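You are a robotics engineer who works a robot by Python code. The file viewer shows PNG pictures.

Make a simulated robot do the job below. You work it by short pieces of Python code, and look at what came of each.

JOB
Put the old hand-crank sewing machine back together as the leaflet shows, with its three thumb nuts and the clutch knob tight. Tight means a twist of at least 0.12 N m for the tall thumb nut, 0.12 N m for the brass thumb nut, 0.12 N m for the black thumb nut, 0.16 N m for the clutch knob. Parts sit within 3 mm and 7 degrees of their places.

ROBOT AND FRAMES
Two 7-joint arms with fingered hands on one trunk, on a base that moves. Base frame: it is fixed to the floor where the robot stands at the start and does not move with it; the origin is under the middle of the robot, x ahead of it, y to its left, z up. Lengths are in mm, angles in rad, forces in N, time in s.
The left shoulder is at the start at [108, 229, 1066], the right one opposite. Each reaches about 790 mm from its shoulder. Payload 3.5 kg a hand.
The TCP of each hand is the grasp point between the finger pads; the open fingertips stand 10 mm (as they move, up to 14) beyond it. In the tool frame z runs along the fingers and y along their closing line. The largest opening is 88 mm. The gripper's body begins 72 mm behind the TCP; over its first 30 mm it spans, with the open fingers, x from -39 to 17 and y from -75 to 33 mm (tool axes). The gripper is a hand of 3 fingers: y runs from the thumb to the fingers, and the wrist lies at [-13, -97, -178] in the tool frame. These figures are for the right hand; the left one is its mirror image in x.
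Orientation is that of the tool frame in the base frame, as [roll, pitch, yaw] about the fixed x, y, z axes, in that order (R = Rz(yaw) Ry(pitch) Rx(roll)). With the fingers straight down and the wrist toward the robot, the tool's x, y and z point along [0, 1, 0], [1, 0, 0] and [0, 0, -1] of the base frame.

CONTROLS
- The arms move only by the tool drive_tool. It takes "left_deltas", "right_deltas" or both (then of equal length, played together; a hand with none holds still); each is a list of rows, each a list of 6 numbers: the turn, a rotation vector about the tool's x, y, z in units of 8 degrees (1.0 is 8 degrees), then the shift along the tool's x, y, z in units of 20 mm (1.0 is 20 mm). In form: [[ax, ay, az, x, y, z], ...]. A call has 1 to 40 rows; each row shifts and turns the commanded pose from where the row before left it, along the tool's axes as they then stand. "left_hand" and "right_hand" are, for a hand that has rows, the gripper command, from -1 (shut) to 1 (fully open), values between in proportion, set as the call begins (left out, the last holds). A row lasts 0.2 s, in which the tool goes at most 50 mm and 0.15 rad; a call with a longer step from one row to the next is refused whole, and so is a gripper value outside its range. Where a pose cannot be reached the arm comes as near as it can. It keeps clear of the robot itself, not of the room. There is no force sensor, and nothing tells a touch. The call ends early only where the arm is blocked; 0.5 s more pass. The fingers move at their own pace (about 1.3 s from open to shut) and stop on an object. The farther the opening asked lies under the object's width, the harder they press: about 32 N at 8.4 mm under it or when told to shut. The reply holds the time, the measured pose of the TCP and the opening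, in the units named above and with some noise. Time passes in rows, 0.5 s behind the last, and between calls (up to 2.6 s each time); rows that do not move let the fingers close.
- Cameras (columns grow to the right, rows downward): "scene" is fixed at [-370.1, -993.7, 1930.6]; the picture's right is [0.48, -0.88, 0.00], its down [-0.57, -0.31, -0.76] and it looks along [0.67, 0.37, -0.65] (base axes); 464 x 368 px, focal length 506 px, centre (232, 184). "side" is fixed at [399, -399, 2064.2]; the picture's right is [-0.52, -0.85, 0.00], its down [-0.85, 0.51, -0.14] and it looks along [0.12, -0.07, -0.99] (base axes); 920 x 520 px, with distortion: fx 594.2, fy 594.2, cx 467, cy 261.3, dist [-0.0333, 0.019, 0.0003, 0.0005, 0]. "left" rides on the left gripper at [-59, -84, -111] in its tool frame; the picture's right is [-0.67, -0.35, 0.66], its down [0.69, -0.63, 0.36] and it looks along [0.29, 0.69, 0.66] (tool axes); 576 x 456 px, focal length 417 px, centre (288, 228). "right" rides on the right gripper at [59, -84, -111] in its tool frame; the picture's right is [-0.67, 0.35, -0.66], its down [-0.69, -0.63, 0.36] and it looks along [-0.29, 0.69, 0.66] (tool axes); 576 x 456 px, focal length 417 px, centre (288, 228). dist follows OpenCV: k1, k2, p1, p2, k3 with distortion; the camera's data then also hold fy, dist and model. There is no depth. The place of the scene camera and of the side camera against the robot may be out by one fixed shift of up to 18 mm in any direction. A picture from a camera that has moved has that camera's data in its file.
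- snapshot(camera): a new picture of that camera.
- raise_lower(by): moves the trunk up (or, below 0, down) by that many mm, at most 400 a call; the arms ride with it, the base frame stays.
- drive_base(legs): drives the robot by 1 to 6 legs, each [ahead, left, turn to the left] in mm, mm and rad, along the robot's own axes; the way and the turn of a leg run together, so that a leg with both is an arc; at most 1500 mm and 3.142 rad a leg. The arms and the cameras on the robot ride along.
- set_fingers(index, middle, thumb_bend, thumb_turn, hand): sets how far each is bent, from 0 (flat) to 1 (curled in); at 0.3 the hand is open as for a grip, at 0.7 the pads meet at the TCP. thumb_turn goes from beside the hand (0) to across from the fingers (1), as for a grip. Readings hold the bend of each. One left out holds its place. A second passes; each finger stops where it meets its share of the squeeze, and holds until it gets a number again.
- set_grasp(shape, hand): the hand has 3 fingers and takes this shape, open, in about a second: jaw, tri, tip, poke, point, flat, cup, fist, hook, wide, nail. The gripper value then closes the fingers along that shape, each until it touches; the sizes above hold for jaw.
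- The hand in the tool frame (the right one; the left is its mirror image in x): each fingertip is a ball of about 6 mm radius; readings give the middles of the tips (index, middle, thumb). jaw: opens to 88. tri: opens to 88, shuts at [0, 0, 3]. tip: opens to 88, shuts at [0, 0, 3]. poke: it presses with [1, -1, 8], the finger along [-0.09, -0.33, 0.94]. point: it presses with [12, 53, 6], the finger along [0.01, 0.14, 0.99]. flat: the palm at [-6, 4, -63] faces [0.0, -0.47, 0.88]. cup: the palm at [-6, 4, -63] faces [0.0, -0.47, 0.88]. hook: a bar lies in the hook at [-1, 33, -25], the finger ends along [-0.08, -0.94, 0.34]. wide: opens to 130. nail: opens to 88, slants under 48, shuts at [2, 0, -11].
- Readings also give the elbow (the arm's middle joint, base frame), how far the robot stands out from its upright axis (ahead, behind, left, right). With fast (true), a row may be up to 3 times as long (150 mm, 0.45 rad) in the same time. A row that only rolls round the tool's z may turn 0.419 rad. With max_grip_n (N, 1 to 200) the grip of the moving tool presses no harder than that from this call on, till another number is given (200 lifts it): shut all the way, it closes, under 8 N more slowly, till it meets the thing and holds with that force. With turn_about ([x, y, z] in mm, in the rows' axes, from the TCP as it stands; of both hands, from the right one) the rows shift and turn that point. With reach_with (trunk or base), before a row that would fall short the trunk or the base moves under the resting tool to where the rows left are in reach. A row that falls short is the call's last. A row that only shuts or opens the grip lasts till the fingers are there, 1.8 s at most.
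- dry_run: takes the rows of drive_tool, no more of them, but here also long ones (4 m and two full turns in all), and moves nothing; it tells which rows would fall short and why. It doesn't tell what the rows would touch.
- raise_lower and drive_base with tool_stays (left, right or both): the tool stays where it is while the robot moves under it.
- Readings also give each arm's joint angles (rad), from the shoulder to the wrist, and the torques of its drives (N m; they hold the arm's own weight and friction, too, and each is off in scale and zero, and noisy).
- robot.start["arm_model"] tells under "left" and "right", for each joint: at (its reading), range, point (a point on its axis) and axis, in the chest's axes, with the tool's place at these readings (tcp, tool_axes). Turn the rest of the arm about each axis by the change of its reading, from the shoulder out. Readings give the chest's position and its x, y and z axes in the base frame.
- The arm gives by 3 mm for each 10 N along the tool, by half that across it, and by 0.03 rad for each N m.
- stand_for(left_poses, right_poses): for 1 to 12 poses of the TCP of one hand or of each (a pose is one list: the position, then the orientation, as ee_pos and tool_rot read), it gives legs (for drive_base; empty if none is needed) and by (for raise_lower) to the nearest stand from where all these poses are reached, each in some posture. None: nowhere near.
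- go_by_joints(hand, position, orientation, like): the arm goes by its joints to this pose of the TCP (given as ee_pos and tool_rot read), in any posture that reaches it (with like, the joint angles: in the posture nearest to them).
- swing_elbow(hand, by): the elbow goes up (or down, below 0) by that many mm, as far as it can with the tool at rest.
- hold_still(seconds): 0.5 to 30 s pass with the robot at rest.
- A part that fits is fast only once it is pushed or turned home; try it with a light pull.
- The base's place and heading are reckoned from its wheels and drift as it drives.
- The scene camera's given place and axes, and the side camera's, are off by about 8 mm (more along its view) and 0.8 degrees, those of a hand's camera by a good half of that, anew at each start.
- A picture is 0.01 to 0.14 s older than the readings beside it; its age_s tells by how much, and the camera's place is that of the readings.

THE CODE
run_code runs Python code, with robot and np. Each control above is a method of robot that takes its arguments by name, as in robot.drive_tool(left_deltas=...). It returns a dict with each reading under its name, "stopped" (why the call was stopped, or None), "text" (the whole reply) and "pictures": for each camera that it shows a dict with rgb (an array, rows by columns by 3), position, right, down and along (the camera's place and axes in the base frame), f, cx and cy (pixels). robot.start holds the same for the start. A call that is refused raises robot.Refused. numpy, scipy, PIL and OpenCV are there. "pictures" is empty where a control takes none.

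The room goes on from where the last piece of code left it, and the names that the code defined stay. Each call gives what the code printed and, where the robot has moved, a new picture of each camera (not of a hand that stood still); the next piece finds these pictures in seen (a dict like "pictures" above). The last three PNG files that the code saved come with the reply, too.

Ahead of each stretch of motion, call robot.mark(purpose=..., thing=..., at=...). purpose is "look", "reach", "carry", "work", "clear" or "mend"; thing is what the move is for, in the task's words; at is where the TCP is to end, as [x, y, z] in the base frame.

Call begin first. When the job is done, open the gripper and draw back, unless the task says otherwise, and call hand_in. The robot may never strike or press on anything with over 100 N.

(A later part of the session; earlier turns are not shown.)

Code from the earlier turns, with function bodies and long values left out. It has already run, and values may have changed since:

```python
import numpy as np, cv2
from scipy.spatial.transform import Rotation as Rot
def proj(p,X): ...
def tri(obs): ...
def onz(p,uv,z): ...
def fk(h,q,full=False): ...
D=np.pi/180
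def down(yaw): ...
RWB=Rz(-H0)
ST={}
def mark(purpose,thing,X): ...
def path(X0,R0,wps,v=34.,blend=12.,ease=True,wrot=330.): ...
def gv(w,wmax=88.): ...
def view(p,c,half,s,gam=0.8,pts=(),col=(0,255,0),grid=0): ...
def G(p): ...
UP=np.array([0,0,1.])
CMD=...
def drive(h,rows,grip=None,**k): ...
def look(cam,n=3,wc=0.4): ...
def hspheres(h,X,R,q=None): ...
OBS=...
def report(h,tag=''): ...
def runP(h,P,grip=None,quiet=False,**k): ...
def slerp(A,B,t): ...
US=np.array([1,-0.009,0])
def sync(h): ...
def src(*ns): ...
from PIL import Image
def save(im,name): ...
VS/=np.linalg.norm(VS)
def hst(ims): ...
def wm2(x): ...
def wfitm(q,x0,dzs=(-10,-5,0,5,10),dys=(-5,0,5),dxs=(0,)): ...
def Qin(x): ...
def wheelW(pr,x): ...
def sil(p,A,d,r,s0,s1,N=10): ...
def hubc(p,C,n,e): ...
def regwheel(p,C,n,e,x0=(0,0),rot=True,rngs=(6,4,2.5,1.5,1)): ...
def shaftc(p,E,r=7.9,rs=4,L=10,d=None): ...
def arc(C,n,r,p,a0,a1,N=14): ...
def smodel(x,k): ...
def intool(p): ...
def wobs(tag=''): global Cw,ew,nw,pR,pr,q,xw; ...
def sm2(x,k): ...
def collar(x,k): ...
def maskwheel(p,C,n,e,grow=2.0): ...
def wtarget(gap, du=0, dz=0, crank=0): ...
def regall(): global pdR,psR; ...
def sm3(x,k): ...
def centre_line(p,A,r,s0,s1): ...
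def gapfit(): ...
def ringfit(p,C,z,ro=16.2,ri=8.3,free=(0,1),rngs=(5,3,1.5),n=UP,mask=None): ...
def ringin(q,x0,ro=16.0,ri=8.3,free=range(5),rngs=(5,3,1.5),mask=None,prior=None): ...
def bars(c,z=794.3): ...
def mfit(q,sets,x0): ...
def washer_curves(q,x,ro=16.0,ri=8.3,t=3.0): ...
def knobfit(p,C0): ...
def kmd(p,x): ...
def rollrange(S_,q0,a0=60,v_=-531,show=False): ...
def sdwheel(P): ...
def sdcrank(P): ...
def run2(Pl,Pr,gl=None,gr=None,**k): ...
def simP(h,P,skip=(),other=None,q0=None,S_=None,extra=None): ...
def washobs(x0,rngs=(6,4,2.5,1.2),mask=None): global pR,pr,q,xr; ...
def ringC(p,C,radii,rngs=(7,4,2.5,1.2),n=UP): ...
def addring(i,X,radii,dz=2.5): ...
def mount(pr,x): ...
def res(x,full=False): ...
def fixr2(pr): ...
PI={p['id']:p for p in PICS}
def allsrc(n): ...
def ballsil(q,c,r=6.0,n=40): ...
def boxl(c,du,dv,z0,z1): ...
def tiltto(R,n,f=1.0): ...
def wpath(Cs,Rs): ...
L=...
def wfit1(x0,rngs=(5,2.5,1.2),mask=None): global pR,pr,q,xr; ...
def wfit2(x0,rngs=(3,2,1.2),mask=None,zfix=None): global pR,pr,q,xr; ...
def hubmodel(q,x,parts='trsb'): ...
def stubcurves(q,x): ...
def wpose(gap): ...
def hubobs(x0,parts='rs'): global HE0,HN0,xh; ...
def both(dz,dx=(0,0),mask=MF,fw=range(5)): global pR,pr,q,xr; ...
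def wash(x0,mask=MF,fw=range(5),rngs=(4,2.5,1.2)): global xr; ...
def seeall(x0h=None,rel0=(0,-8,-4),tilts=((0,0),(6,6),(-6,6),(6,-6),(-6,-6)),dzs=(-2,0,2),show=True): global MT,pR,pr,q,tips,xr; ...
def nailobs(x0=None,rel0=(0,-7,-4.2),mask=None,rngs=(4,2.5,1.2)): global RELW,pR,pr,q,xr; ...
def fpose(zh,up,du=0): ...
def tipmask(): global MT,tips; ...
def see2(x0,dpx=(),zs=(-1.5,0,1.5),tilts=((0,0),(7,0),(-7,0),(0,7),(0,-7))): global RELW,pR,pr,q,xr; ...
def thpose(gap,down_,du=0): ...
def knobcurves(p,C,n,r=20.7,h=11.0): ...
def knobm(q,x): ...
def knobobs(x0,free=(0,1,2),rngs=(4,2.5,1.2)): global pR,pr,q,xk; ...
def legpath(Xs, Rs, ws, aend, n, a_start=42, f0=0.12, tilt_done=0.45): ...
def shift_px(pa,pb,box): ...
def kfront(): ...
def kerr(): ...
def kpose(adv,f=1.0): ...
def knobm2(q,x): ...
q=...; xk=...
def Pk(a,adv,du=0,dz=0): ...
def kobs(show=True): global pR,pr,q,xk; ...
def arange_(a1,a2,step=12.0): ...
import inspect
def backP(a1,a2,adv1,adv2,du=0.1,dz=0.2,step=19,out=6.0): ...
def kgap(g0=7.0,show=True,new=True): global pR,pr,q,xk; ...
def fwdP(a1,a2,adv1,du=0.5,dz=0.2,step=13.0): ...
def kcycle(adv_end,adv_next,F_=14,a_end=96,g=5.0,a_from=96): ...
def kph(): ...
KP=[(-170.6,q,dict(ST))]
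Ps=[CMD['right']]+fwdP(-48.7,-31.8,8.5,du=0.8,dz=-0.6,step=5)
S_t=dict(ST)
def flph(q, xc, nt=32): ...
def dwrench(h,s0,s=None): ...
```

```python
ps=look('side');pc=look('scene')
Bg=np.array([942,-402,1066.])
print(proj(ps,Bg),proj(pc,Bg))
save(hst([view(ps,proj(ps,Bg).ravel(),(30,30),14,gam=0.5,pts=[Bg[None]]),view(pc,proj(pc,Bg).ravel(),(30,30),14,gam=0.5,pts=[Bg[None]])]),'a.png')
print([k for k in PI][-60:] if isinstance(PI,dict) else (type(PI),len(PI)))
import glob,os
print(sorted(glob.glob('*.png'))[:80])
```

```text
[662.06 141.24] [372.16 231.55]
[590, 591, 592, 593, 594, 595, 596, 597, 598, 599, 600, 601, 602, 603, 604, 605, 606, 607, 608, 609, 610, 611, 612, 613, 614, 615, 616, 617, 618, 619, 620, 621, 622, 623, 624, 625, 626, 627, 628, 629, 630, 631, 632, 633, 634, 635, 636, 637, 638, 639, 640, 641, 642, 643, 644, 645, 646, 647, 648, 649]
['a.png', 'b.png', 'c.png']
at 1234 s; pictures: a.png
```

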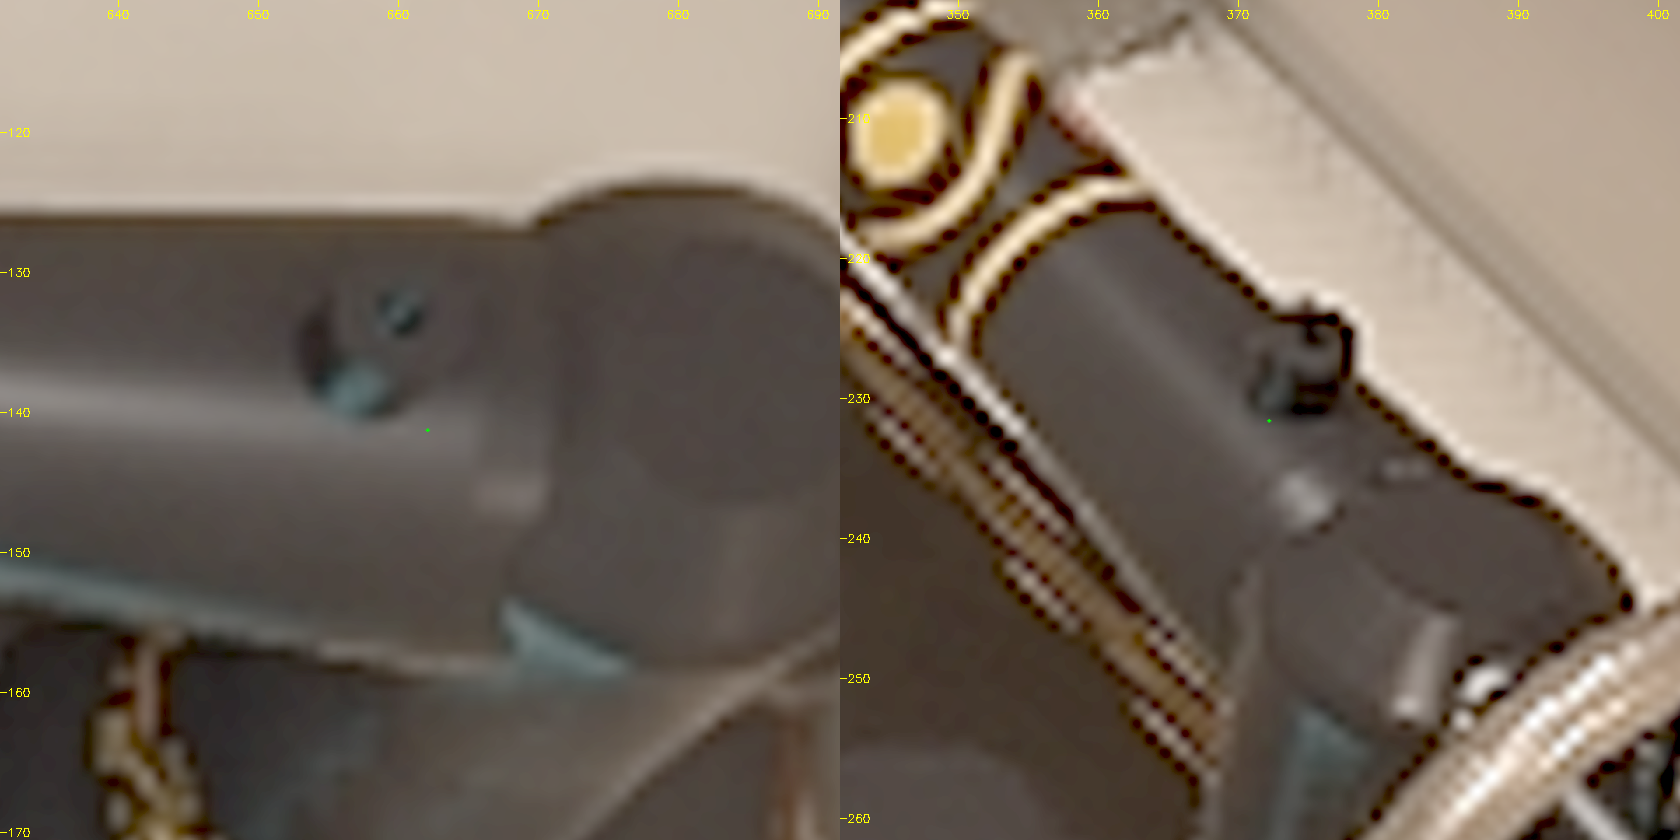

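```python
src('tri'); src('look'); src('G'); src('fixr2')
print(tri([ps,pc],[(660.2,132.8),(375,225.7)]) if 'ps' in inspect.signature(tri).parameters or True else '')
L=[]
for k,p in PI.items():
    if p['rgb'].shape[:2]!=(456,576): continue
    d_=Bg-np.array(p['position']); z_=d_@np.array(p['along'])
    if z_<50: continue
    u_=proj(p,Bg).ravel()
    if 10<u_[0]<566 and 10<u_[1]<446 and np.linalg.norm(d_)<420 and p['position'][2]>1075: L.append((k,int(np.linalg.norm(d_)),np.round(p['position']).tolist(),u_.round().tolist()))
print(len(L)); print(L[::max(1,len(L)//25)])
```

```text
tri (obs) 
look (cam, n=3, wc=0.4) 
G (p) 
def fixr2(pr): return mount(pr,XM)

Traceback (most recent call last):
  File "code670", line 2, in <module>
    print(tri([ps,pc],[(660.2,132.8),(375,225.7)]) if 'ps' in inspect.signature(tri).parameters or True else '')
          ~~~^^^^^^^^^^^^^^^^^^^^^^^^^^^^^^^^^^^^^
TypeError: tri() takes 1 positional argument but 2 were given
at 1234 s; pictures: none, as the robot has not moved
```

```python
print(tri([(ps,(660.2,132.8)),(pc,(375,225.7))]))
L=[]
for k,p in PI.items():
    if p['rgb'].shape[:2]!=(456,576): continue
    d_=Bg-np.array(p['position']); z_=d_@np.array(p['along'])
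    if z_<50: continue
    u_=proj(p,Bg).ravel()
    if 10<u_[0]<566 and 10<u_[1]<446 and np.linalg.norm(d_)<420 and p['position'][2]>1075: L.append((k,int(np.linalg.norm(d_)),np.round(p['position']).tolist(),u_.round().tolist()))
print(len(L)); print(L[::max(1,len(L)//25)])
print(list(PI[649].keys()))
LF=np.array([1080,100,900.]); L2=[]
for k,p in PI.items():
    if p['rgb'].shape[:2]!=(456,576): continue
    LF=np.array([1045,95,830.]); d_=LF-np.array(p['position']); z_=d_@np.array(p['along'])
    if z_<50: continue
    u_=proj(p,LF).ravel()
    if 60<u_[0]<516 and 60<u_[1]<400 and np.linalg.norm(d_)<330: L2.append((k,int(np.linalg.norm(d_)),u_.round().tolist()))
print(L2[:40])
```

```text
(array([ 953.55, -395.43, 1074.79]), array([0.22, 0.22]))
115
[(1, 365, [756.0, -445.0, 1378.0], [67.0, 184.0]), (191, 317, [945.0, -117.0, 1205.0], [175.0, 201.0]), (199, 316, [946.0, -117.0, 1204.0], [174.0, 200.0]), (216, 303, [861.0, -125.0, 1160.0], [534.0, 398.0]), (224, 323, [907.0, -95.0, 1159.0], [451.0, 300.0]), (230, 329, [954.0, -86.0, 1160.0], [383.0, 236.0]), (241, 304, [862.0, -124.0, 1159.0], [531.0, 394.0]), (249, 326, [999.0, -95.0, 1160.0], [316.0, 185.0]), (259, 326, [999.0, -95.0, 1159.0], [317.0, 186.0]), (269, 325, [999.0, -95.0, 1158.0], [316.0, 186.0]), (287, 301, [863.0, -126.0, 1158.0], [526.0, 387.0]), (294, 182, [774.0, -403.0, 1135.0], [505.0, 445.0]), (300, 308, [867.0, -117.0, 1157.0], [523.0, 377.0]), (487, 386, [865.0, -23.0, 1076.0], [540.0, 380.0]), (491, 340, [863.0, -71.0, 1076.0], [526.0, 367.0]), (495, 335, [864.0, -76.0, 1079.0], [522.0, 368.0]), (499, 330, [863.0, -81.0, 1079.0], [521.0, 365.0]), (507, 371, [861.0, -40.0, 1089.0], [554.0, 358.0]), (511, 346, [864.0, -65.0, 1088.0], [549.0, 355.0]), (516, 313, [785.0, -168.0, 1204.0], [475.0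, 395.0]), (522, 314, [784.0, -168.0, 1205.0], [475.0, 395.0]), (527, 339, [967.0, -70.0, 1131.0], [552.0, 409.0]), (532, 313, [785.0, -168.0, 1204.0], [476.0, 396.0]), (540, 313, [784.0, -169.0, 1205.0], [474.0, 394.0]), (550, 313, [785.0, -169.0, 1204.0], [475.0, 395.0]), (558, 313, [785.0, -169.0, 1204.0], [475.0, 395.0]), (566, 313, [784.0, -169.0, 1205.0], [473.0, 395.0]), (570, 313, [784.0, -169.0, 1205.0], [473.0, 394.0]), (576, 314, [784.0, -168.0, 1204.0], [475.0, 395.0])]
['position', 'right', 'down', 'along', 'f', 'cx', 'cy', 'age_s', 'rgb', 'cam', 'st', 'id']
[(3, 329, [422.0, 215.0]), (52, 248, [257.0, 157.0]), (54, 237, [170.0, 172.0]), (55, 242, [250.0, 158.0]), (318, 264, [167.0, 169.0]), (319, 253, [106.0, 131.0]), (320, 252, [99.0, 126.0]), (321, 259, [139.0, 148.0]), (338, 266, [71.0, 373.0])]
at 1234 s; pictures: none, as the robot has not moved
```

```python
Bg=np.array([942,-402,1062.])
ims=[]
for k in (1,191,249,294,516,224):
    p=PI[k]; p=G(p) if p['cam']=='left' else fixr2(p); ims.append(view(p,proj(p,Bg).ravel(),(32,32),9.5,gam=0.5,pts=[Bg[None]])); print(k,p['cam'],p['position'].round())
save(np.vstack([np.array(hst(ims[:3])),np.array(hst(ims[3:]))]) ,'a.png') if not hasattr(ims[0],'size') or True else None
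from PIL import Image
Image.fromarray(np.hstack([cv2.resize(PI[k]['rgb'],None,fx=1.7,fy=1.7,interpolation=cv2.INTER_CUBIC) for k in (52,318)])).save('b.png')
```

```text
1 right [ 755. -444. 1373.]
Traceback (most recent call last):
  File "code672", line 4, in <module>
    p=PI[k]; p=G(p) if p['cam']=='left' else fixr2(p); ims.append(view(p,proj(p,Bg).ravel(),(32,32),9.5,gam=0.5,pts=[Bg[None]])); print(k,p['cam'],p['position'].round())
                                                                         ~~~~^^^^^^
TypeError: tuple indices must be integers or slices, not str
at 1234 s; pictures: none, as the robot has not moved
```

```python
g_=G(PI[191]); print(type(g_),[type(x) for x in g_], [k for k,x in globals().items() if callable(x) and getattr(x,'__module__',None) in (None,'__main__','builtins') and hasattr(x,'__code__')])
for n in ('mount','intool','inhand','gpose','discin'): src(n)
```

```text
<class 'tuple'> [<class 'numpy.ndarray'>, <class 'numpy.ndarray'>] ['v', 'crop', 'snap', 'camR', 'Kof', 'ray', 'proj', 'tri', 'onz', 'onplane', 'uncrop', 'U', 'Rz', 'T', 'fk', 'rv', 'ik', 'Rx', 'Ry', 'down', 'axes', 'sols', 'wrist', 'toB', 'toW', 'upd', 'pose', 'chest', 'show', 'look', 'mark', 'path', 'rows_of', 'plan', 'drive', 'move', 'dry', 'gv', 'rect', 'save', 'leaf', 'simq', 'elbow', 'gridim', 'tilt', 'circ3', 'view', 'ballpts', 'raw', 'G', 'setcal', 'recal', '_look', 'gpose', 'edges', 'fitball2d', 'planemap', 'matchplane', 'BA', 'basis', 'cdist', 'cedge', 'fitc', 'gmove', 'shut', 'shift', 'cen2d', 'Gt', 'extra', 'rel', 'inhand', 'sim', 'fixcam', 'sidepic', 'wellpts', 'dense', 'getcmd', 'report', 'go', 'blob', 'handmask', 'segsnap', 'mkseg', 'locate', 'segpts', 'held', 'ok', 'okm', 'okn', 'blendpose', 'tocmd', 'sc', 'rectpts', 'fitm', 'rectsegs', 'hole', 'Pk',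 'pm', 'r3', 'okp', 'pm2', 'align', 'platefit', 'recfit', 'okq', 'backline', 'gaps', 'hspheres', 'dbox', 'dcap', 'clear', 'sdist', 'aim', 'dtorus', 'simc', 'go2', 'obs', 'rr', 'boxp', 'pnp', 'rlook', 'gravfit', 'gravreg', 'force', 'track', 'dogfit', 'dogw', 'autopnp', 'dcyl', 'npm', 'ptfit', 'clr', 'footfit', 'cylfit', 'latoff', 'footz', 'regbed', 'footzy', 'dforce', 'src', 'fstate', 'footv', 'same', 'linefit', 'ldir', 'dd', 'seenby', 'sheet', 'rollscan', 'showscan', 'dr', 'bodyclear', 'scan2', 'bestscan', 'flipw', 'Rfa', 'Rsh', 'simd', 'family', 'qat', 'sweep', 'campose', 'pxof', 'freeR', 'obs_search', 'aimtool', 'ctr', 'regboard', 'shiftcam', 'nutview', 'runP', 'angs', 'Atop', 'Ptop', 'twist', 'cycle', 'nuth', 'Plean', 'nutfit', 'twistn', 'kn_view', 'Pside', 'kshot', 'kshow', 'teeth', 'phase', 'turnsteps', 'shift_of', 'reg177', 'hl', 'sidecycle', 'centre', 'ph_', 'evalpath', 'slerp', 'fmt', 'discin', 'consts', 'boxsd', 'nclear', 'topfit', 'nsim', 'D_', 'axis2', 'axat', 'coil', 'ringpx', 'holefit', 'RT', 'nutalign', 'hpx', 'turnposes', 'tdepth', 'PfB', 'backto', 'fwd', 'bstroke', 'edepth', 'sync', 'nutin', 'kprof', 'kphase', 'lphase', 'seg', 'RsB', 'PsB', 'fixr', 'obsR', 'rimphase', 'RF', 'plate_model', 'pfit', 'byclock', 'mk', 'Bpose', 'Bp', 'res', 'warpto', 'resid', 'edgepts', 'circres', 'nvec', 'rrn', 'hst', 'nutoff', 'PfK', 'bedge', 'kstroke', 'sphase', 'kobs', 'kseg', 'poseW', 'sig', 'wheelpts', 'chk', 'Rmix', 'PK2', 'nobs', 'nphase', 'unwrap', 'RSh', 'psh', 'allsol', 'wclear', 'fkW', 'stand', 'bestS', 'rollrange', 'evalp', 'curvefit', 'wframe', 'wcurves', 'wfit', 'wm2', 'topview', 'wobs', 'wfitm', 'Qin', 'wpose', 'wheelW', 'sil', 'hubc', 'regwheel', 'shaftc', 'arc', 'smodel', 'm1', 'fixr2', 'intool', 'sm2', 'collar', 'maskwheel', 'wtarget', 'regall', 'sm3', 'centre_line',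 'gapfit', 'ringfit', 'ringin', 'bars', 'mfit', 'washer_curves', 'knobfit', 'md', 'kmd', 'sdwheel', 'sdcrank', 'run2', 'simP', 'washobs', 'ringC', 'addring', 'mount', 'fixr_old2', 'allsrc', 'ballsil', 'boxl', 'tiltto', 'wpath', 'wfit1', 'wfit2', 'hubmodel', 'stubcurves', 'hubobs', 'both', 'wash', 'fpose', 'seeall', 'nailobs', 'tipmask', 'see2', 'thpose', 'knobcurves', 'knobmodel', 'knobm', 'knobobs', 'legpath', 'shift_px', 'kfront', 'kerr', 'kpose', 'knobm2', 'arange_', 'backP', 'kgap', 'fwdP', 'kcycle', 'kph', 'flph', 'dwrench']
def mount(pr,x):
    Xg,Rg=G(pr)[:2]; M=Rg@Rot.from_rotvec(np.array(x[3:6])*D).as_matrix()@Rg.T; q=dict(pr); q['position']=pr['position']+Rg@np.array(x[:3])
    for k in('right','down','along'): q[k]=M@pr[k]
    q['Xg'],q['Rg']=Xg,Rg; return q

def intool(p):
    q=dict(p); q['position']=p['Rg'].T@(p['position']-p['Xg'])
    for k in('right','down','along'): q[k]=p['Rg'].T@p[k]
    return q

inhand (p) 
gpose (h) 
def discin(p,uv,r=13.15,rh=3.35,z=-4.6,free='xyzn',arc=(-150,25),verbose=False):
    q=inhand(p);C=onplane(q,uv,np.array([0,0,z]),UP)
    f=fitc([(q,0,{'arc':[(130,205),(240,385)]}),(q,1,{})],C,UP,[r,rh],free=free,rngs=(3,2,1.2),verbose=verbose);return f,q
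at 1234 s; pictures: none, as the robot has not moved
```

```python
ims=[]
for k in (1,191,249,294,516,224):
    p=PI[k]; p=p if p['cam']=='left' else fixr2(p); ims.append(view(p,proj(p,Bg).ravel(),(32,32),9.5,gam=0.5,pts=[Bg[None]])); print(k,p['cam'],p['position'].round())
save(hst(ims[:3]),'a.png'); save(hst(ims[3:]),'b.png')
from PIL import Image
Image.fromarray(np.hstack([cv2.resize(PI[k]['rgb'],None,fx=1.7,fy=1.7,interpolation=cv2.INTER_CUBIC) for k in (52,318)])).save('c.png')
```

```text
1 right [ 755. -444. 1373.]
191 left [ 945. -117. 1205.]
249 left [ 999.  -95. 1160.]
294 right [ 773. -399. 1131.]
516 right [ 783. -167. 1199.]
224 left [ 907.  -95. 1159.]
at 1234 s; pictures: a.png, b.png, c.png
```

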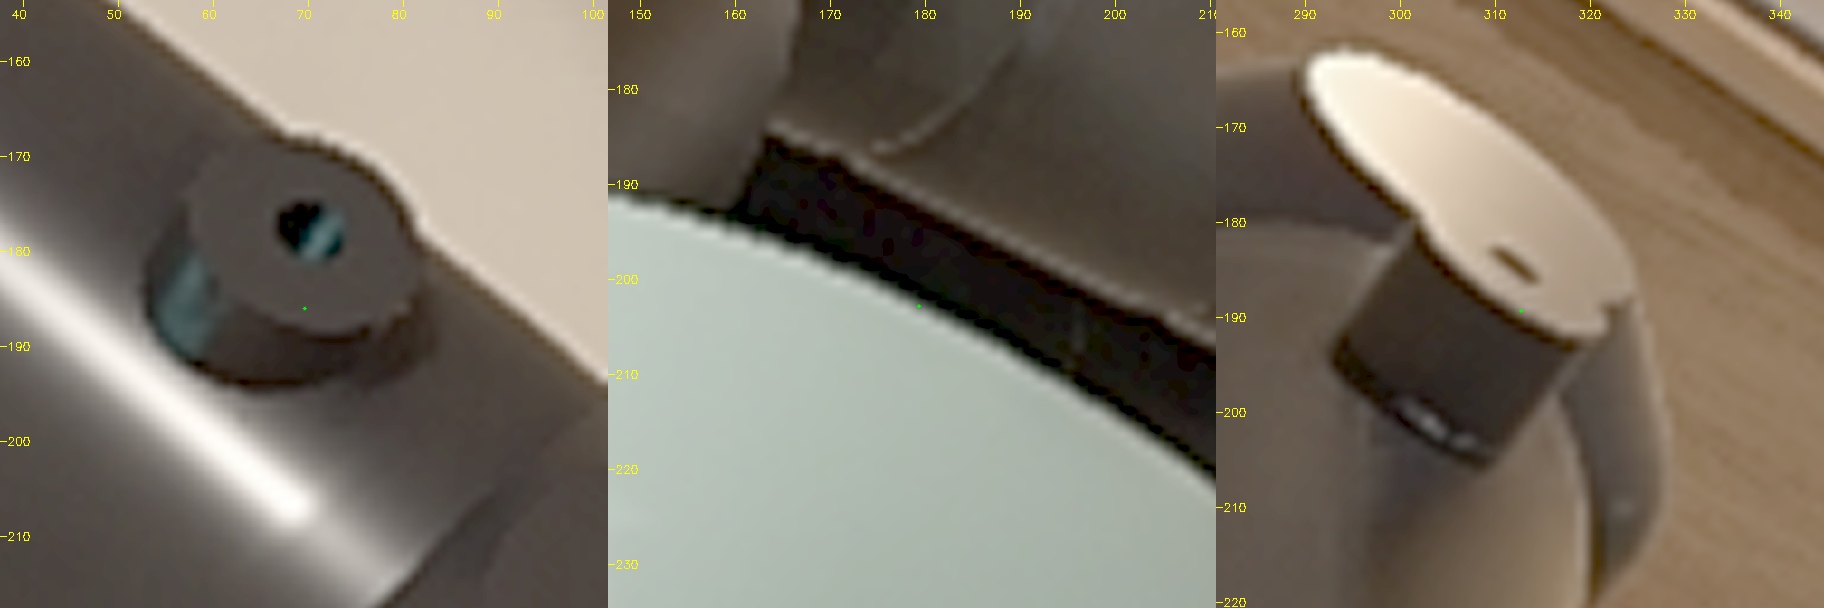

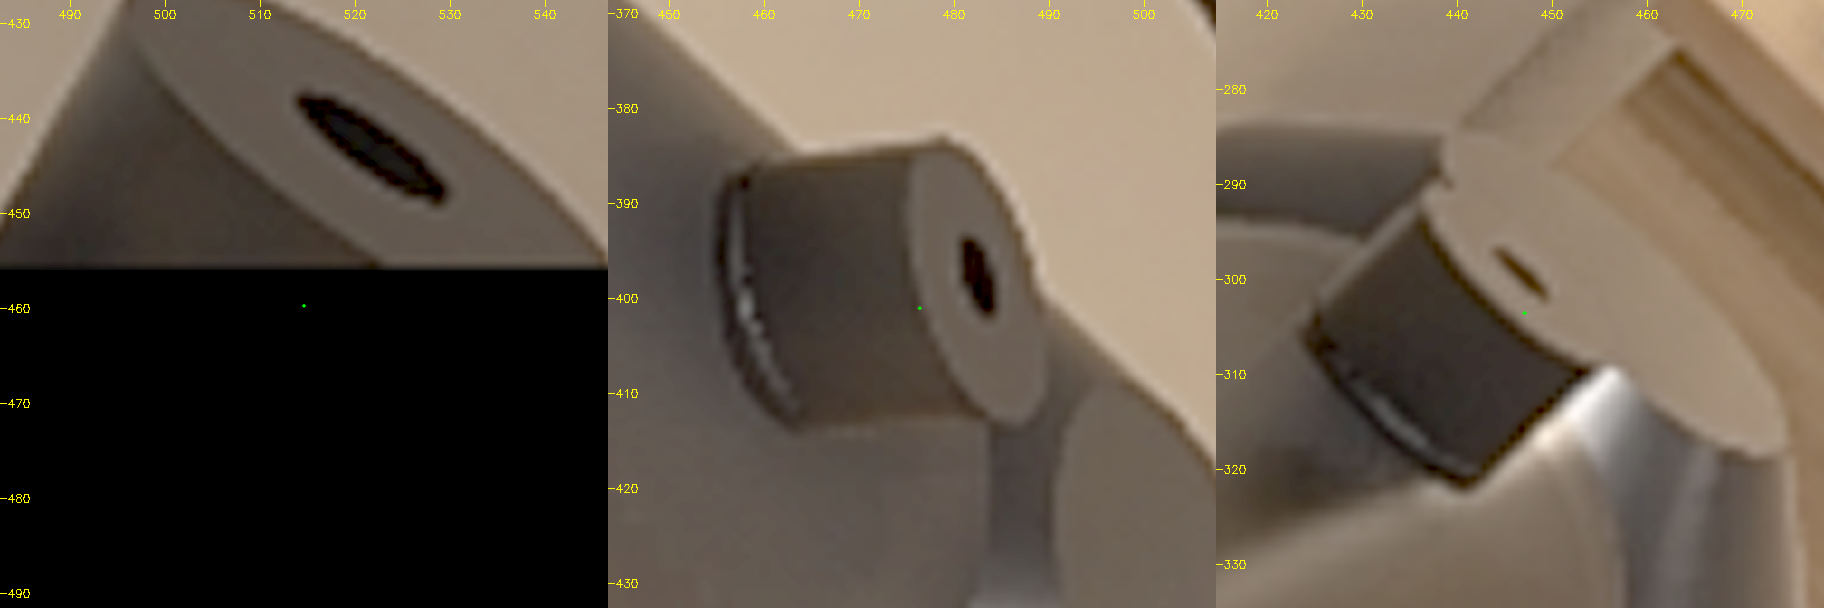

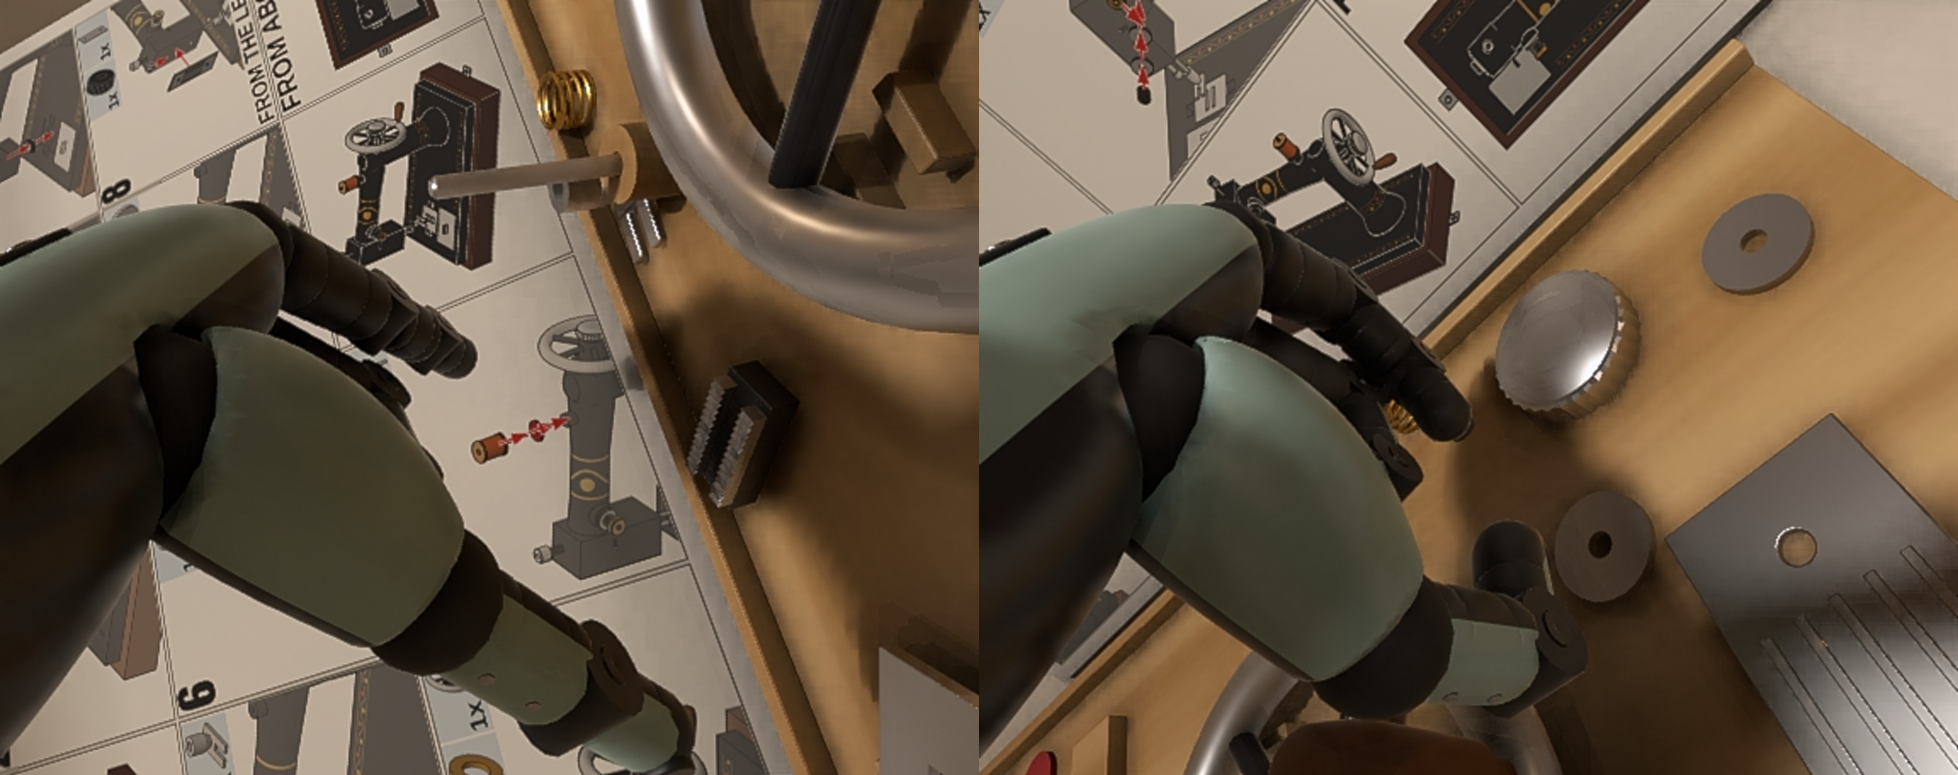

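```python
fx=lambda k: PI[k] if PI[k]['cam']=='left' else fixr2(PI[k])
ob=[(fx(1),(70.2,177.9)),(fx(249),(312.1,184.6)),(fx(294),(521.7,443.2)),(fx(516),(482.6,397.7)),(fx(224),(446.7,299.5))]
print(tri(ob)); print(tri(ob[1:]))
save(hst([view(PI[52],(310,255),(55,40),8,gam=1),view(PI[52],(225,105),(55,40),8,gam=1)]),'a.png')
save(hst([view(PI[318],(195,95),(55,45),8,gam=1),view(PI[55],(310,110),(75,45),7,gam=1)]),'b.png')
print(onz(fx(294),(514.5,437.8),1066.6),onz(fx(294),(529.3,448.6),1066.6))
```

```text
(array([ 944.27, -400.13, 1066.2 ]), array([1.89, 0.9 , 1.9 , 1.45, 1.72]))
(array([ 944.36, -401.47, 1065.7 ]), array([0.66, 1.79, 0.82, 1.62]))
[ 947.47 -398.93 1066.6 ] [ 946.91 -404.11 1066.6 ]
at 1234 s; pictures: a.png, b.png
```

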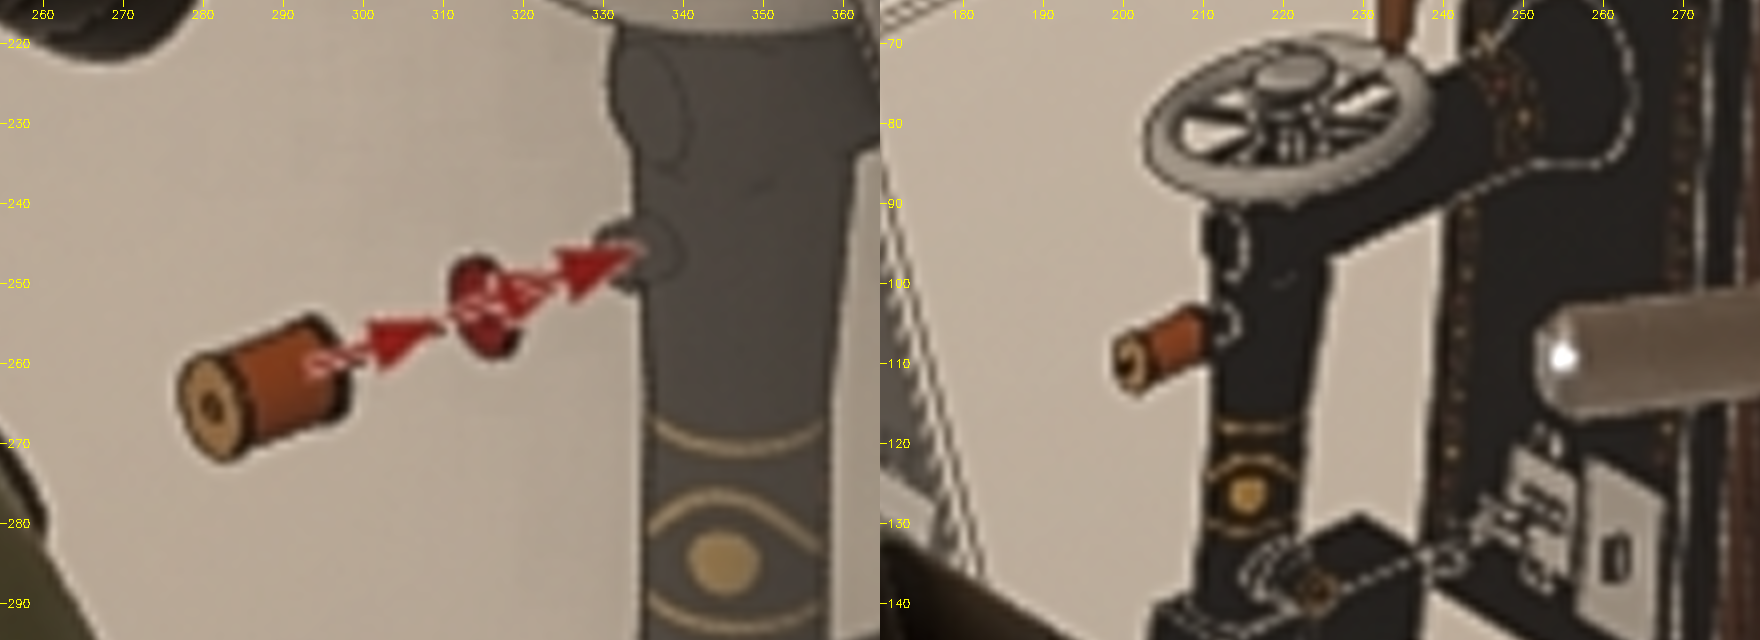

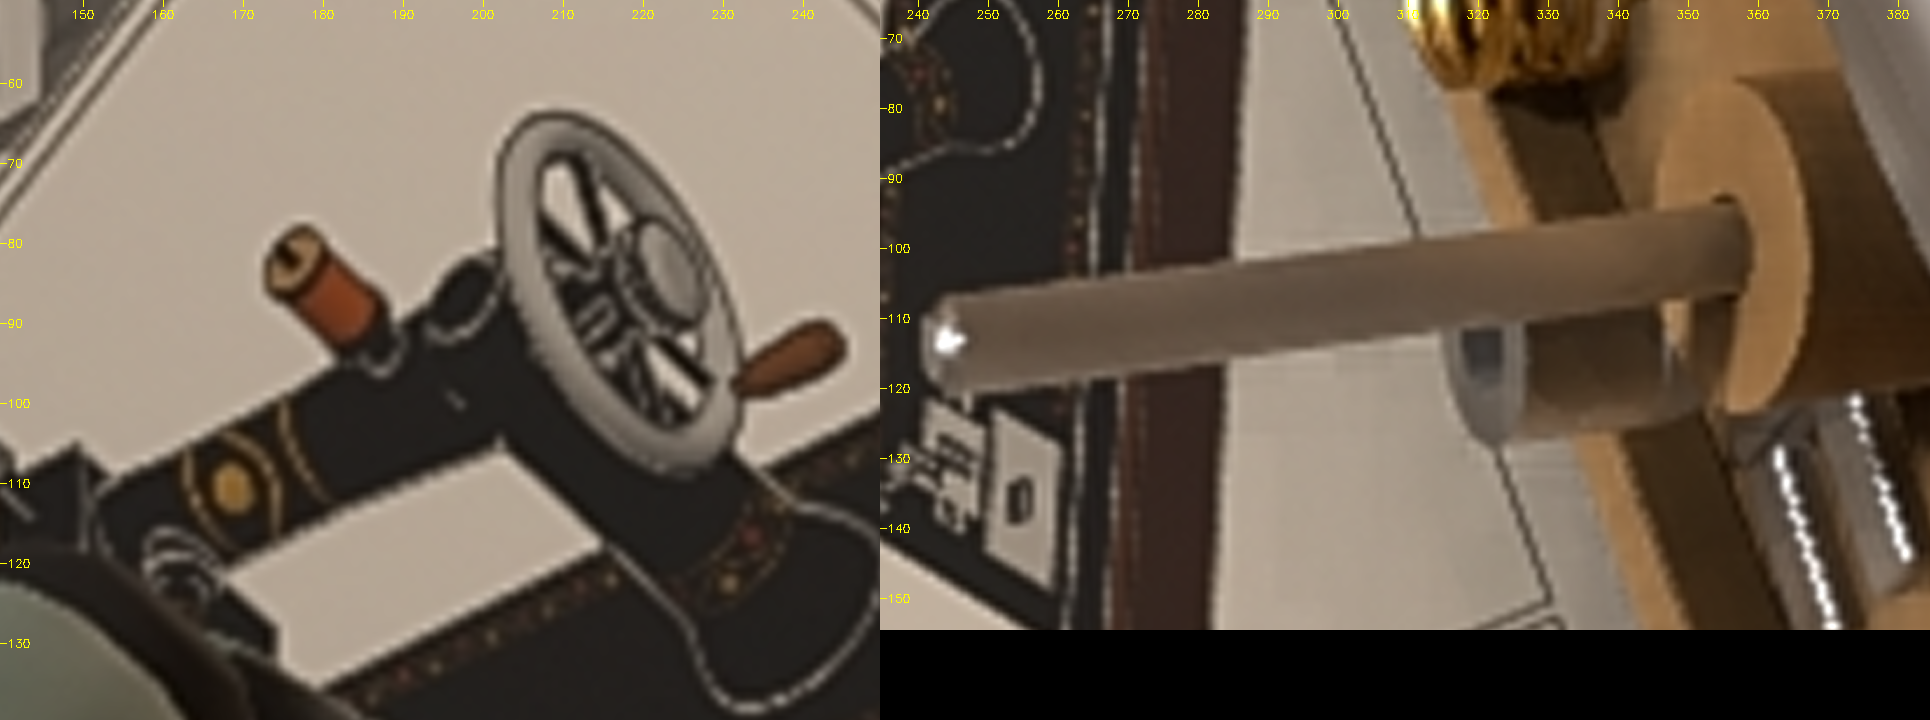

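```python
BO=np.array([944.3,-401.3,1066.0])
pr=look('right'); qR=intool(fixr2(pr))
Xc,Rc_=CMD['right']
from scipy.optimize import minimize
def parkcost(x,verbose=False):
    X=x[:3]*100; R=Rot.from_rotvec(x[3:]).as_matrix()@Rc_
    cam=X+R@qR['position']; c=0
    pts=np.array([BO+UP*h for h in (-5,25,75)]); pt=(pts-X)@R; uv=proj(qR,pt); zz=(pt-qR['position'])@qR['along']
    c+=np.sum(np.maximum(30-zz,0)**2)
    c+=np.sum(np.maximum(45-uv,0)**2)/100+np.sum(np.maximum(uv[:,1]-410,0)**2)/100+np.sum(np.maximum(uv[:,0]-530,0)**2)/100
    # keep left of the fingers or above them
    c+=np.sum(np.maximum(np.minimum(uv[:,0]-165,uv[:,1]-(105+np.maximum(400-uv[:,0],0)*0.35)),0)**2)/100
    d_=cam-BO; dist=np.linalg.norm(d_); el=np.arcsin(d_[2]/dist)/D; az=np.arctan2(d_[0],-d_[1])/D
    c+=(dist/100)**2*0.5+((el-16)/10)**2*0.5+((az+15)/20)**2
    S=hspheres('right',X,R); dd_=np.hypot(S[:,0]-BO[0],S[:,1]-BO[1])-S[:,3]; c+=np.maximum(115-dd_.min(),0)**2/50
    cl=min((OBS[k](S[:,:3])-S[:,3]).min() for k in('wheel','crank','pillar','arm','back','shelf','bed')); c+=np.maximum(35-cl,0)**2/30
    tt=np.linspace(0.1,0.9,17)[:,None]; wl=OBS['wheel'](BO+d_*tt).min(); c+=np.maximum(6-wl,0)**2/3
    ang=np.linalg.norm(x[3:])/D; c+=(ang/70)**2+(np.linalg.norm(X-Xc)/200)**2
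    if verbose: print('X',X.round(),'ang',round(ang),'cam',cam.round(),'dist %.0f el %.0f az %.0f'%(dist,el,az),'uv',uv.round().tolist(),'clr',round(dd_.min()),round(cl),round(wl),'cost %.2f'%c,'z',R[:,2].round(2),'y',R[:,1].round(2))
    return c
rs=np.random.RandomState(0); RES=[]
for i in range(14):
    x0=np.r_[(np.array([870,-560,1130])+rs.randn(3)*50)/100,rs.randn(3)*0.8]
    o=minimize(parkcost,x0,method='Powell',options=dict(maxfev=2500,xtol=1e-2,ftol=1e-3)); RES.append((o.fun,o.x))
RES.sort(key=lambda t:t[0])
for f_,x in RES[:7]: parkcost(x,True)
print(Rc_.round(2))
```

```text
X [ 987. -526. 1134.] ang 57 cam [ 888. -646. 1143.] dist 262 el 17 az -13 uv [[47.0, 218.0], [91.0, 184.0], [163.0, 128.0]] clr 114 38 6 cost 4.47 z [ 0.27  0.67 -0.69] y [0.14 0.68 0.72]
X [ 989. -532. 1152.] ang 58 cam [ 883. -645. 1141.] dist 263 el 17 az -14 uv [[45.0, 121.0], [102.0, 109.0], [193.0, 91.0]] clr 114 57 6 cost 4.61 z [ 0.58  0.52 -0.63] y [-0.08  0.81  0.59]
X [ 988. -538. 1156.] ang 68 cam [ 872. -641. 1136.] dist 260 el 16 az -17 uv [[75.0, 45.0], [135.0, 49.0], [230.0, 55.0]] clr 114 62 6 cost 4.81 z [ 0.76  0.36 -0.55] y [-0.09  0.88  0.46]
X [ 954. -535. 1144.] ang 54 cam [ 855. -655. 1132.] dist 277 el 14 az -19 uv [[80.0, 202.0], [130.0, 186.0], [209.0, 162.0]] clr 114 40 6 cost 4.86 z [ 0.5   0.6  -0.63] y [-0.1   0.76  0.64]
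X [ 939. -528. 1148.] ang 51 cam [ 836. -641. 1116.] dist 268 el 11 az -24 uv [[44.0, 409.0], [79.0, 355.0], [131.0, 276.0]] clr 114 37 6 cost 4.87 z [ 0.21  0.91 -0.34] y [0.27 0.28 0.92]
X [ 873. -501. 1159.] ang 64 cam [ 871. -655. 1139.] dist 274 el 15 az -16 uv [[44.0, 301.0], [91.0, 329.0], [166.0, 374.0]] clr 114 68 6 cost 5.21 z [ 0.55  0.77 -0.32] y [-0.81  0.58  0.01]
X [ 878. -505. 1162.] ang 63 cam [ 884. -660. 1145.] dist 277 el 17 az -13 uv [[44.0, 302.0], [90.0, 329.0], [166.0, 373.0]] clr 114 68 6 cost 5.24 z [ 0.51  0.79 -0.34] y [-0.84  0.54  0.  ]
[[-0.85 -0.53  0.  ]
 [-0.02  0.02  1.  ]
 [-0.53  0.85 -0.03]]
at 1234 s; pictures: none, as the robot has not moved
```

```python
xP=RES[0][1]; XRP=xP[:3]*100+np.array([-4,0,4]); RRP=Rot.from_rotvec(xP[3:]).as_matrix()@Rc_
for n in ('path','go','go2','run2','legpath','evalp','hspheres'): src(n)
pl=look('left'); PN=np.array([963.6,121.8,849.])
save(hst([view(pl,(288,228),(288,228),1.8,gam=0.7,pts=[np.array([PN,PN-UP*46])]),view(pl,proj(pl,PN-UP*25).ravel(),(70,70),5.8,gam=0.7,pts=[np.array([PN,PN-UP*46])])]),'a.png')
print(ST['left_fingertips'],ST['left_width'],ST['left_joint angles'])
```

```text
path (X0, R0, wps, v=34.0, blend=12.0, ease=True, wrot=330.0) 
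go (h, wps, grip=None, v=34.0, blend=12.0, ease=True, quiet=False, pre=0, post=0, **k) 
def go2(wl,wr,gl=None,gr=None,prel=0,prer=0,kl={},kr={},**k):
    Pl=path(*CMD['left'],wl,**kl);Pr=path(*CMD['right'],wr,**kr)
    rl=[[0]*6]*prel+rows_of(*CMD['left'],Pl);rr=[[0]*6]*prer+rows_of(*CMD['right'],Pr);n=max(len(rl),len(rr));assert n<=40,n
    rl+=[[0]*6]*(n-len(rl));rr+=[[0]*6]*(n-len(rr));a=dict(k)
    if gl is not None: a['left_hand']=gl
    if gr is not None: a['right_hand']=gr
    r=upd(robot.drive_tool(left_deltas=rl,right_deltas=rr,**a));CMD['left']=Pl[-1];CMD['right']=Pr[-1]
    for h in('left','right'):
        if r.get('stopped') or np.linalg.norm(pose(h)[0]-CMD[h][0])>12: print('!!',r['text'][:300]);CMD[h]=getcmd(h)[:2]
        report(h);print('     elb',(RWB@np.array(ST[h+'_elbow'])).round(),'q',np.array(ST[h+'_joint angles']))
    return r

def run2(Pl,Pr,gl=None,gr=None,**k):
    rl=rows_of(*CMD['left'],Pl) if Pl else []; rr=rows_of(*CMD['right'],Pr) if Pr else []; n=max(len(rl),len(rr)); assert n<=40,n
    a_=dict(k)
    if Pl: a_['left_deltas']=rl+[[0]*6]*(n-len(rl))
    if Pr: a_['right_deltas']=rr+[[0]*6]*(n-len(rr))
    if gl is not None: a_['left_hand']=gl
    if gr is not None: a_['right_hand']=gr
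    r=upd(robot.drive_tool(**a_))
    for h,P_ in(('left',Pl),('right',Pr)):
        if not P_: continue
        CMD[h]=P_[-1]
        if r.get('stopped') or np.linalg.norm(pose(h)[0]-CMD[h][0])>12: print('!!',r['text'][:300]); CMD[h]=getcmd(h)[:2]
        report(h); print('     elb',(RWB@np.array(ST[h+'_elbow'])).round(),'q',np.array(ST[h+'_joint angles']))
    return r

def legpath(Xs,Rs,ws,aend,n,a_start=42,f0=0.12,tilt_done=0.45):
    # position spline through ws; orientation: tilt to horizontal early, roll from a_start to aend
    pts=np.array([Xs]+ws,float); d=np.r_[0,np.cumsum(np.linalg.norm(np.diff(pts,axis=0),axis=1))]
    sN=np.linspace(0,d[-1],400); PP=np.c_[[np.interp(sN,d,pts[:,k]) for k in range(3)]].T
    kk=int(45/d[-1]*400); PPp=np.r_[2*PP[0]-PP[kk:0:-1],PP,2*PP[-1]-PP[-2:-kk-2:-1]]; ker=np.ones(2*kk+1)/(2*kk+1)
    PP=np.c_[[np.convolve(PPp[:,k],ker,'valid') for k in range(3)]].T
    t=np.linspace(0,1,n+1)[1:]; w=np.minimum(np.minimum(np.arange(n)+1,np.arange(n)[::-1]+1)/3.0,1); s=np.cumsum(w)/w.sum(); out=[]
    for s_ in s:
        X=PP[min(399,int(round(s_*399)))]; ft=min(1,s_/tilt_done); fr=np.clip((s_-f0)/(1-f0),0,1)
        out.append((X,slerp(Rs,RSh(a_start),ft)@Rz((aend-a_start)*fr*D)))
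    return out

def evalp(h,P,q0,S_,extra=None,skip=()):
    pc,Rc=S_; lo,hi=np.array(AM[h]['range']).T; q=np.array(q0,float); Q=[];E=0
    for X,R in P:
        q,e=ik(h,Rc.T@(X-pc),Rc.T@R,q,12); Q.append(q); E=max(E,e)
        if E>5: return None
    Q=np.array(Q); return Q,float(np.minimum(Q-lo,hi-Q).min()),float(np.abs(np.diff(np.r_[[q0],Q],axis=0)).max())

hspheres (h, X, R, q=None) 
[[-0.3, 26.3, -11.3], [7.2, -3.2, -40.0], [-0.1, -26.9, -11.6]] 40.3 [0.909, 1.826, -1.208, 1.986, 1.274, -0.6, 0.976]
at 1234 s; pictures: a.png
```

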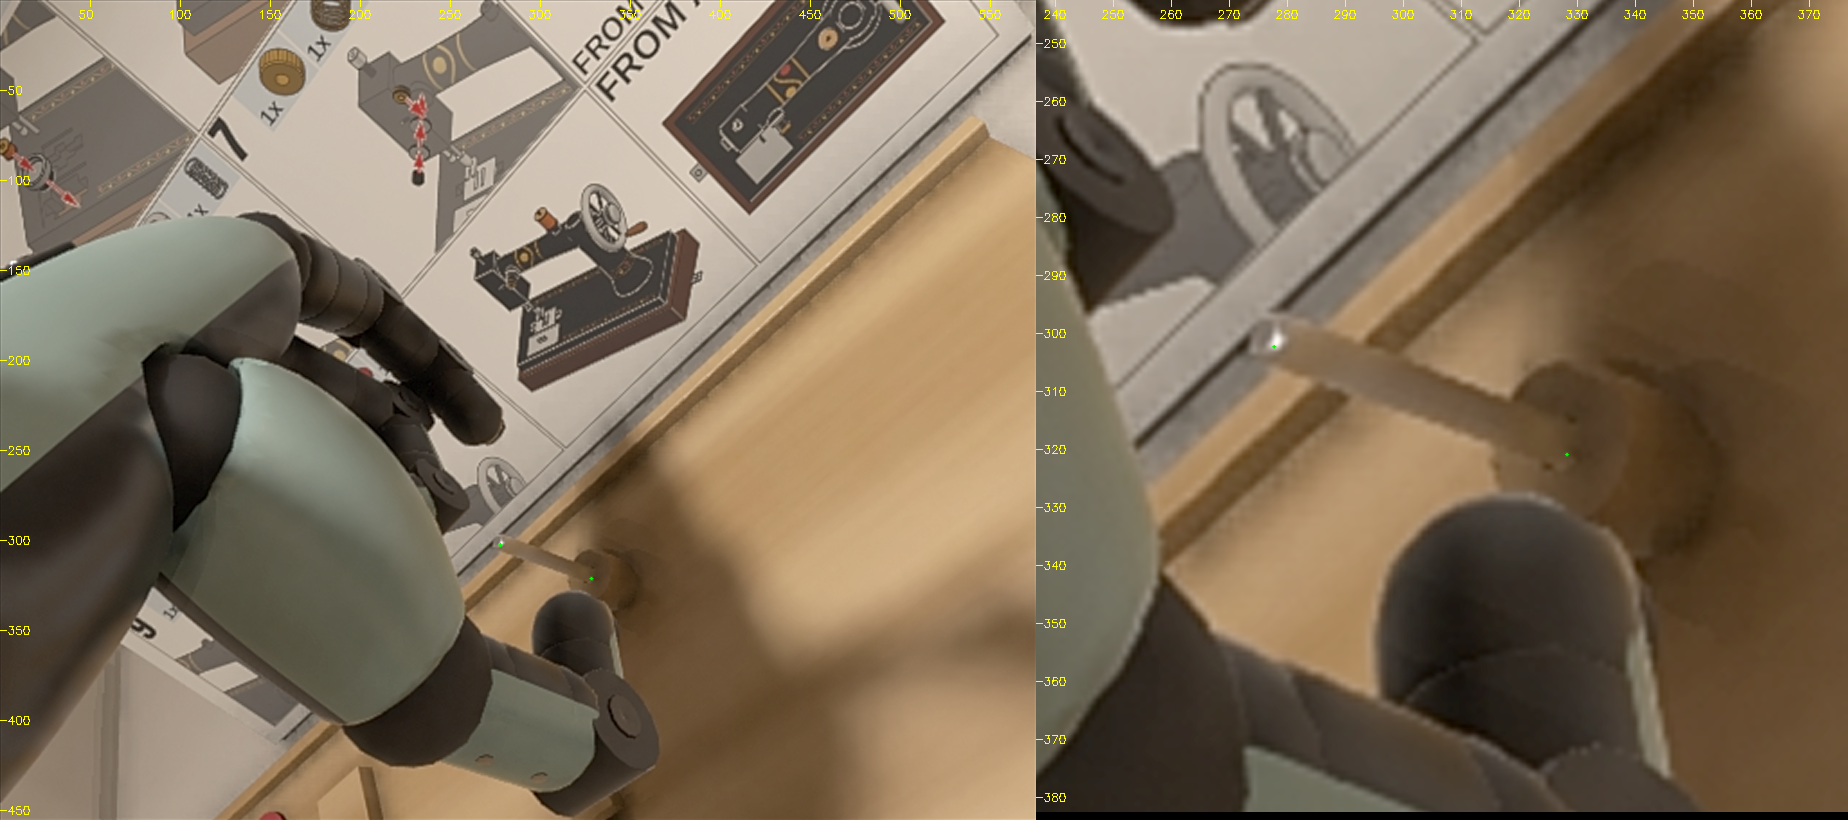

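```python
OBS['knob']=lambda P_: np.maximum(np.hypot(P_[:,0]-943,P_[:,2]-1025.6)-21,np.abs(P_[:,1]+523)-8)
Xc,Rc_=CMD['right']
wr=[(Xc-VS*42,Rc_),(Xc-VS*50+UP*60+US*15,slerp(Rc_,RRP,0.45)),(XRP,RRP)]
Pr=path(Xc,Rc_,wr,v=22,blend=25)
out=simP('right',Pr,skip=('shaft',))
for yw in (0,-15):
    Pl=path(*CMD['left'],[(PN+UP*16,down(yw*D))],v=16)
    o1=simP('left',Pl,skip=('pin',))
    for yb in (-35,-50,-65):
        P2=path(PN-UP*10,down(yw*D),[(PN+UP*40,down(yw*D)),(np.array([920,-40,1120.]),down((yw+yb)/2*D)),(np.array([935,-200,1190.]),down(yb*0.8*D)),(BO+UP*75,down(yb*D)),(BO+UP*5,down(yb*D))],v=45,blend=40)
        print(yw,yb); o2=simP('left',P2,skip=('pin','stand'),q0=o1[0][-1],other=hspheres('right',XRP,RRP))
```

```text
right rows 19 err 0.1 dq 0.14 m 0.56 q [ 0.95  1.12 -0.42  1.65 -1.02  1.    1.85] 
    clear [(-8.2, 'knob', 0, 0), (15.6, 'wheel', 0, 0), (23.3, 'pillar', 0, 0), (24.1, 'crank', 6, 0)] 
left rows 7 err 0.1 dq 0.08 m 0.55 q [ 0.93  1.63 -1.24  1.64  1.48 -0.54  0.63] 
    clear [] 
0 -35
left rows 20 err 0.0 dq 0.17 m 0.4 q [ 1.88  0.59 -1.29  1.74  1.78 -1.9   2.17] 
    clear [(4.0, 'arm', 0, 19), (15.1, 'pillar', 0, 19)] other 88
0 -50
left rows 20 err 0.0 dq 0.17 m 0.4 q [ 1.88  0.59 -1.28  1.74  1.78 -1.9   2.17] 
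    clear [(4.0, 'arm', 0, 19), (15.0, 'pillar', 0, 19)] other 88
0 -65
left rows 20 err 0.0 dq 0.17 m 0.4 q [ 1.88  0.59 -1.28  1.74  1.78 -1.9   2.16] 
    clear [(4.0, 'arm', 0, 19), (14.9, 'pillar', 0, 19)] other 88
left rows 7 err 0.1 dq 0.08 m 0.55 q [ 0.93  1.63 -1.24  1.64  1.49 -0.54  0.62] 
    clear [] 
-15 -35
left rows 20 err 0.0 dq 0.17 m 0.4 q [ 1.88  0.59 -1.29  1.74  1.78 -1.9   2.17] 
    clear [(4.0, 'arm', 0, 19), (15.1, 'pillar', 0, 19)] other 88
-15 -50
left rows 20 err 0.0 dq 0.17 m 0.4 q [ 1.88  0.59 -1.29  1.74  1.78 -1.9   2.17] 
    clear [(4.0, 'arm', 0, 19), (15.0, 'pillar', 0, 19)] other 88
-15 -65
left rows 20 err 0.0 dq 0.17 m 0.4 q [ 1.88  0.59 -1.28  1.74  1.78 -1.9   2.16] 
    clear [(4.0, 'arm', 0, 19), (14.9, 'pillar', 0, 19)] other 88
at 1234 s; pictures: none, as the robot has not moved
```

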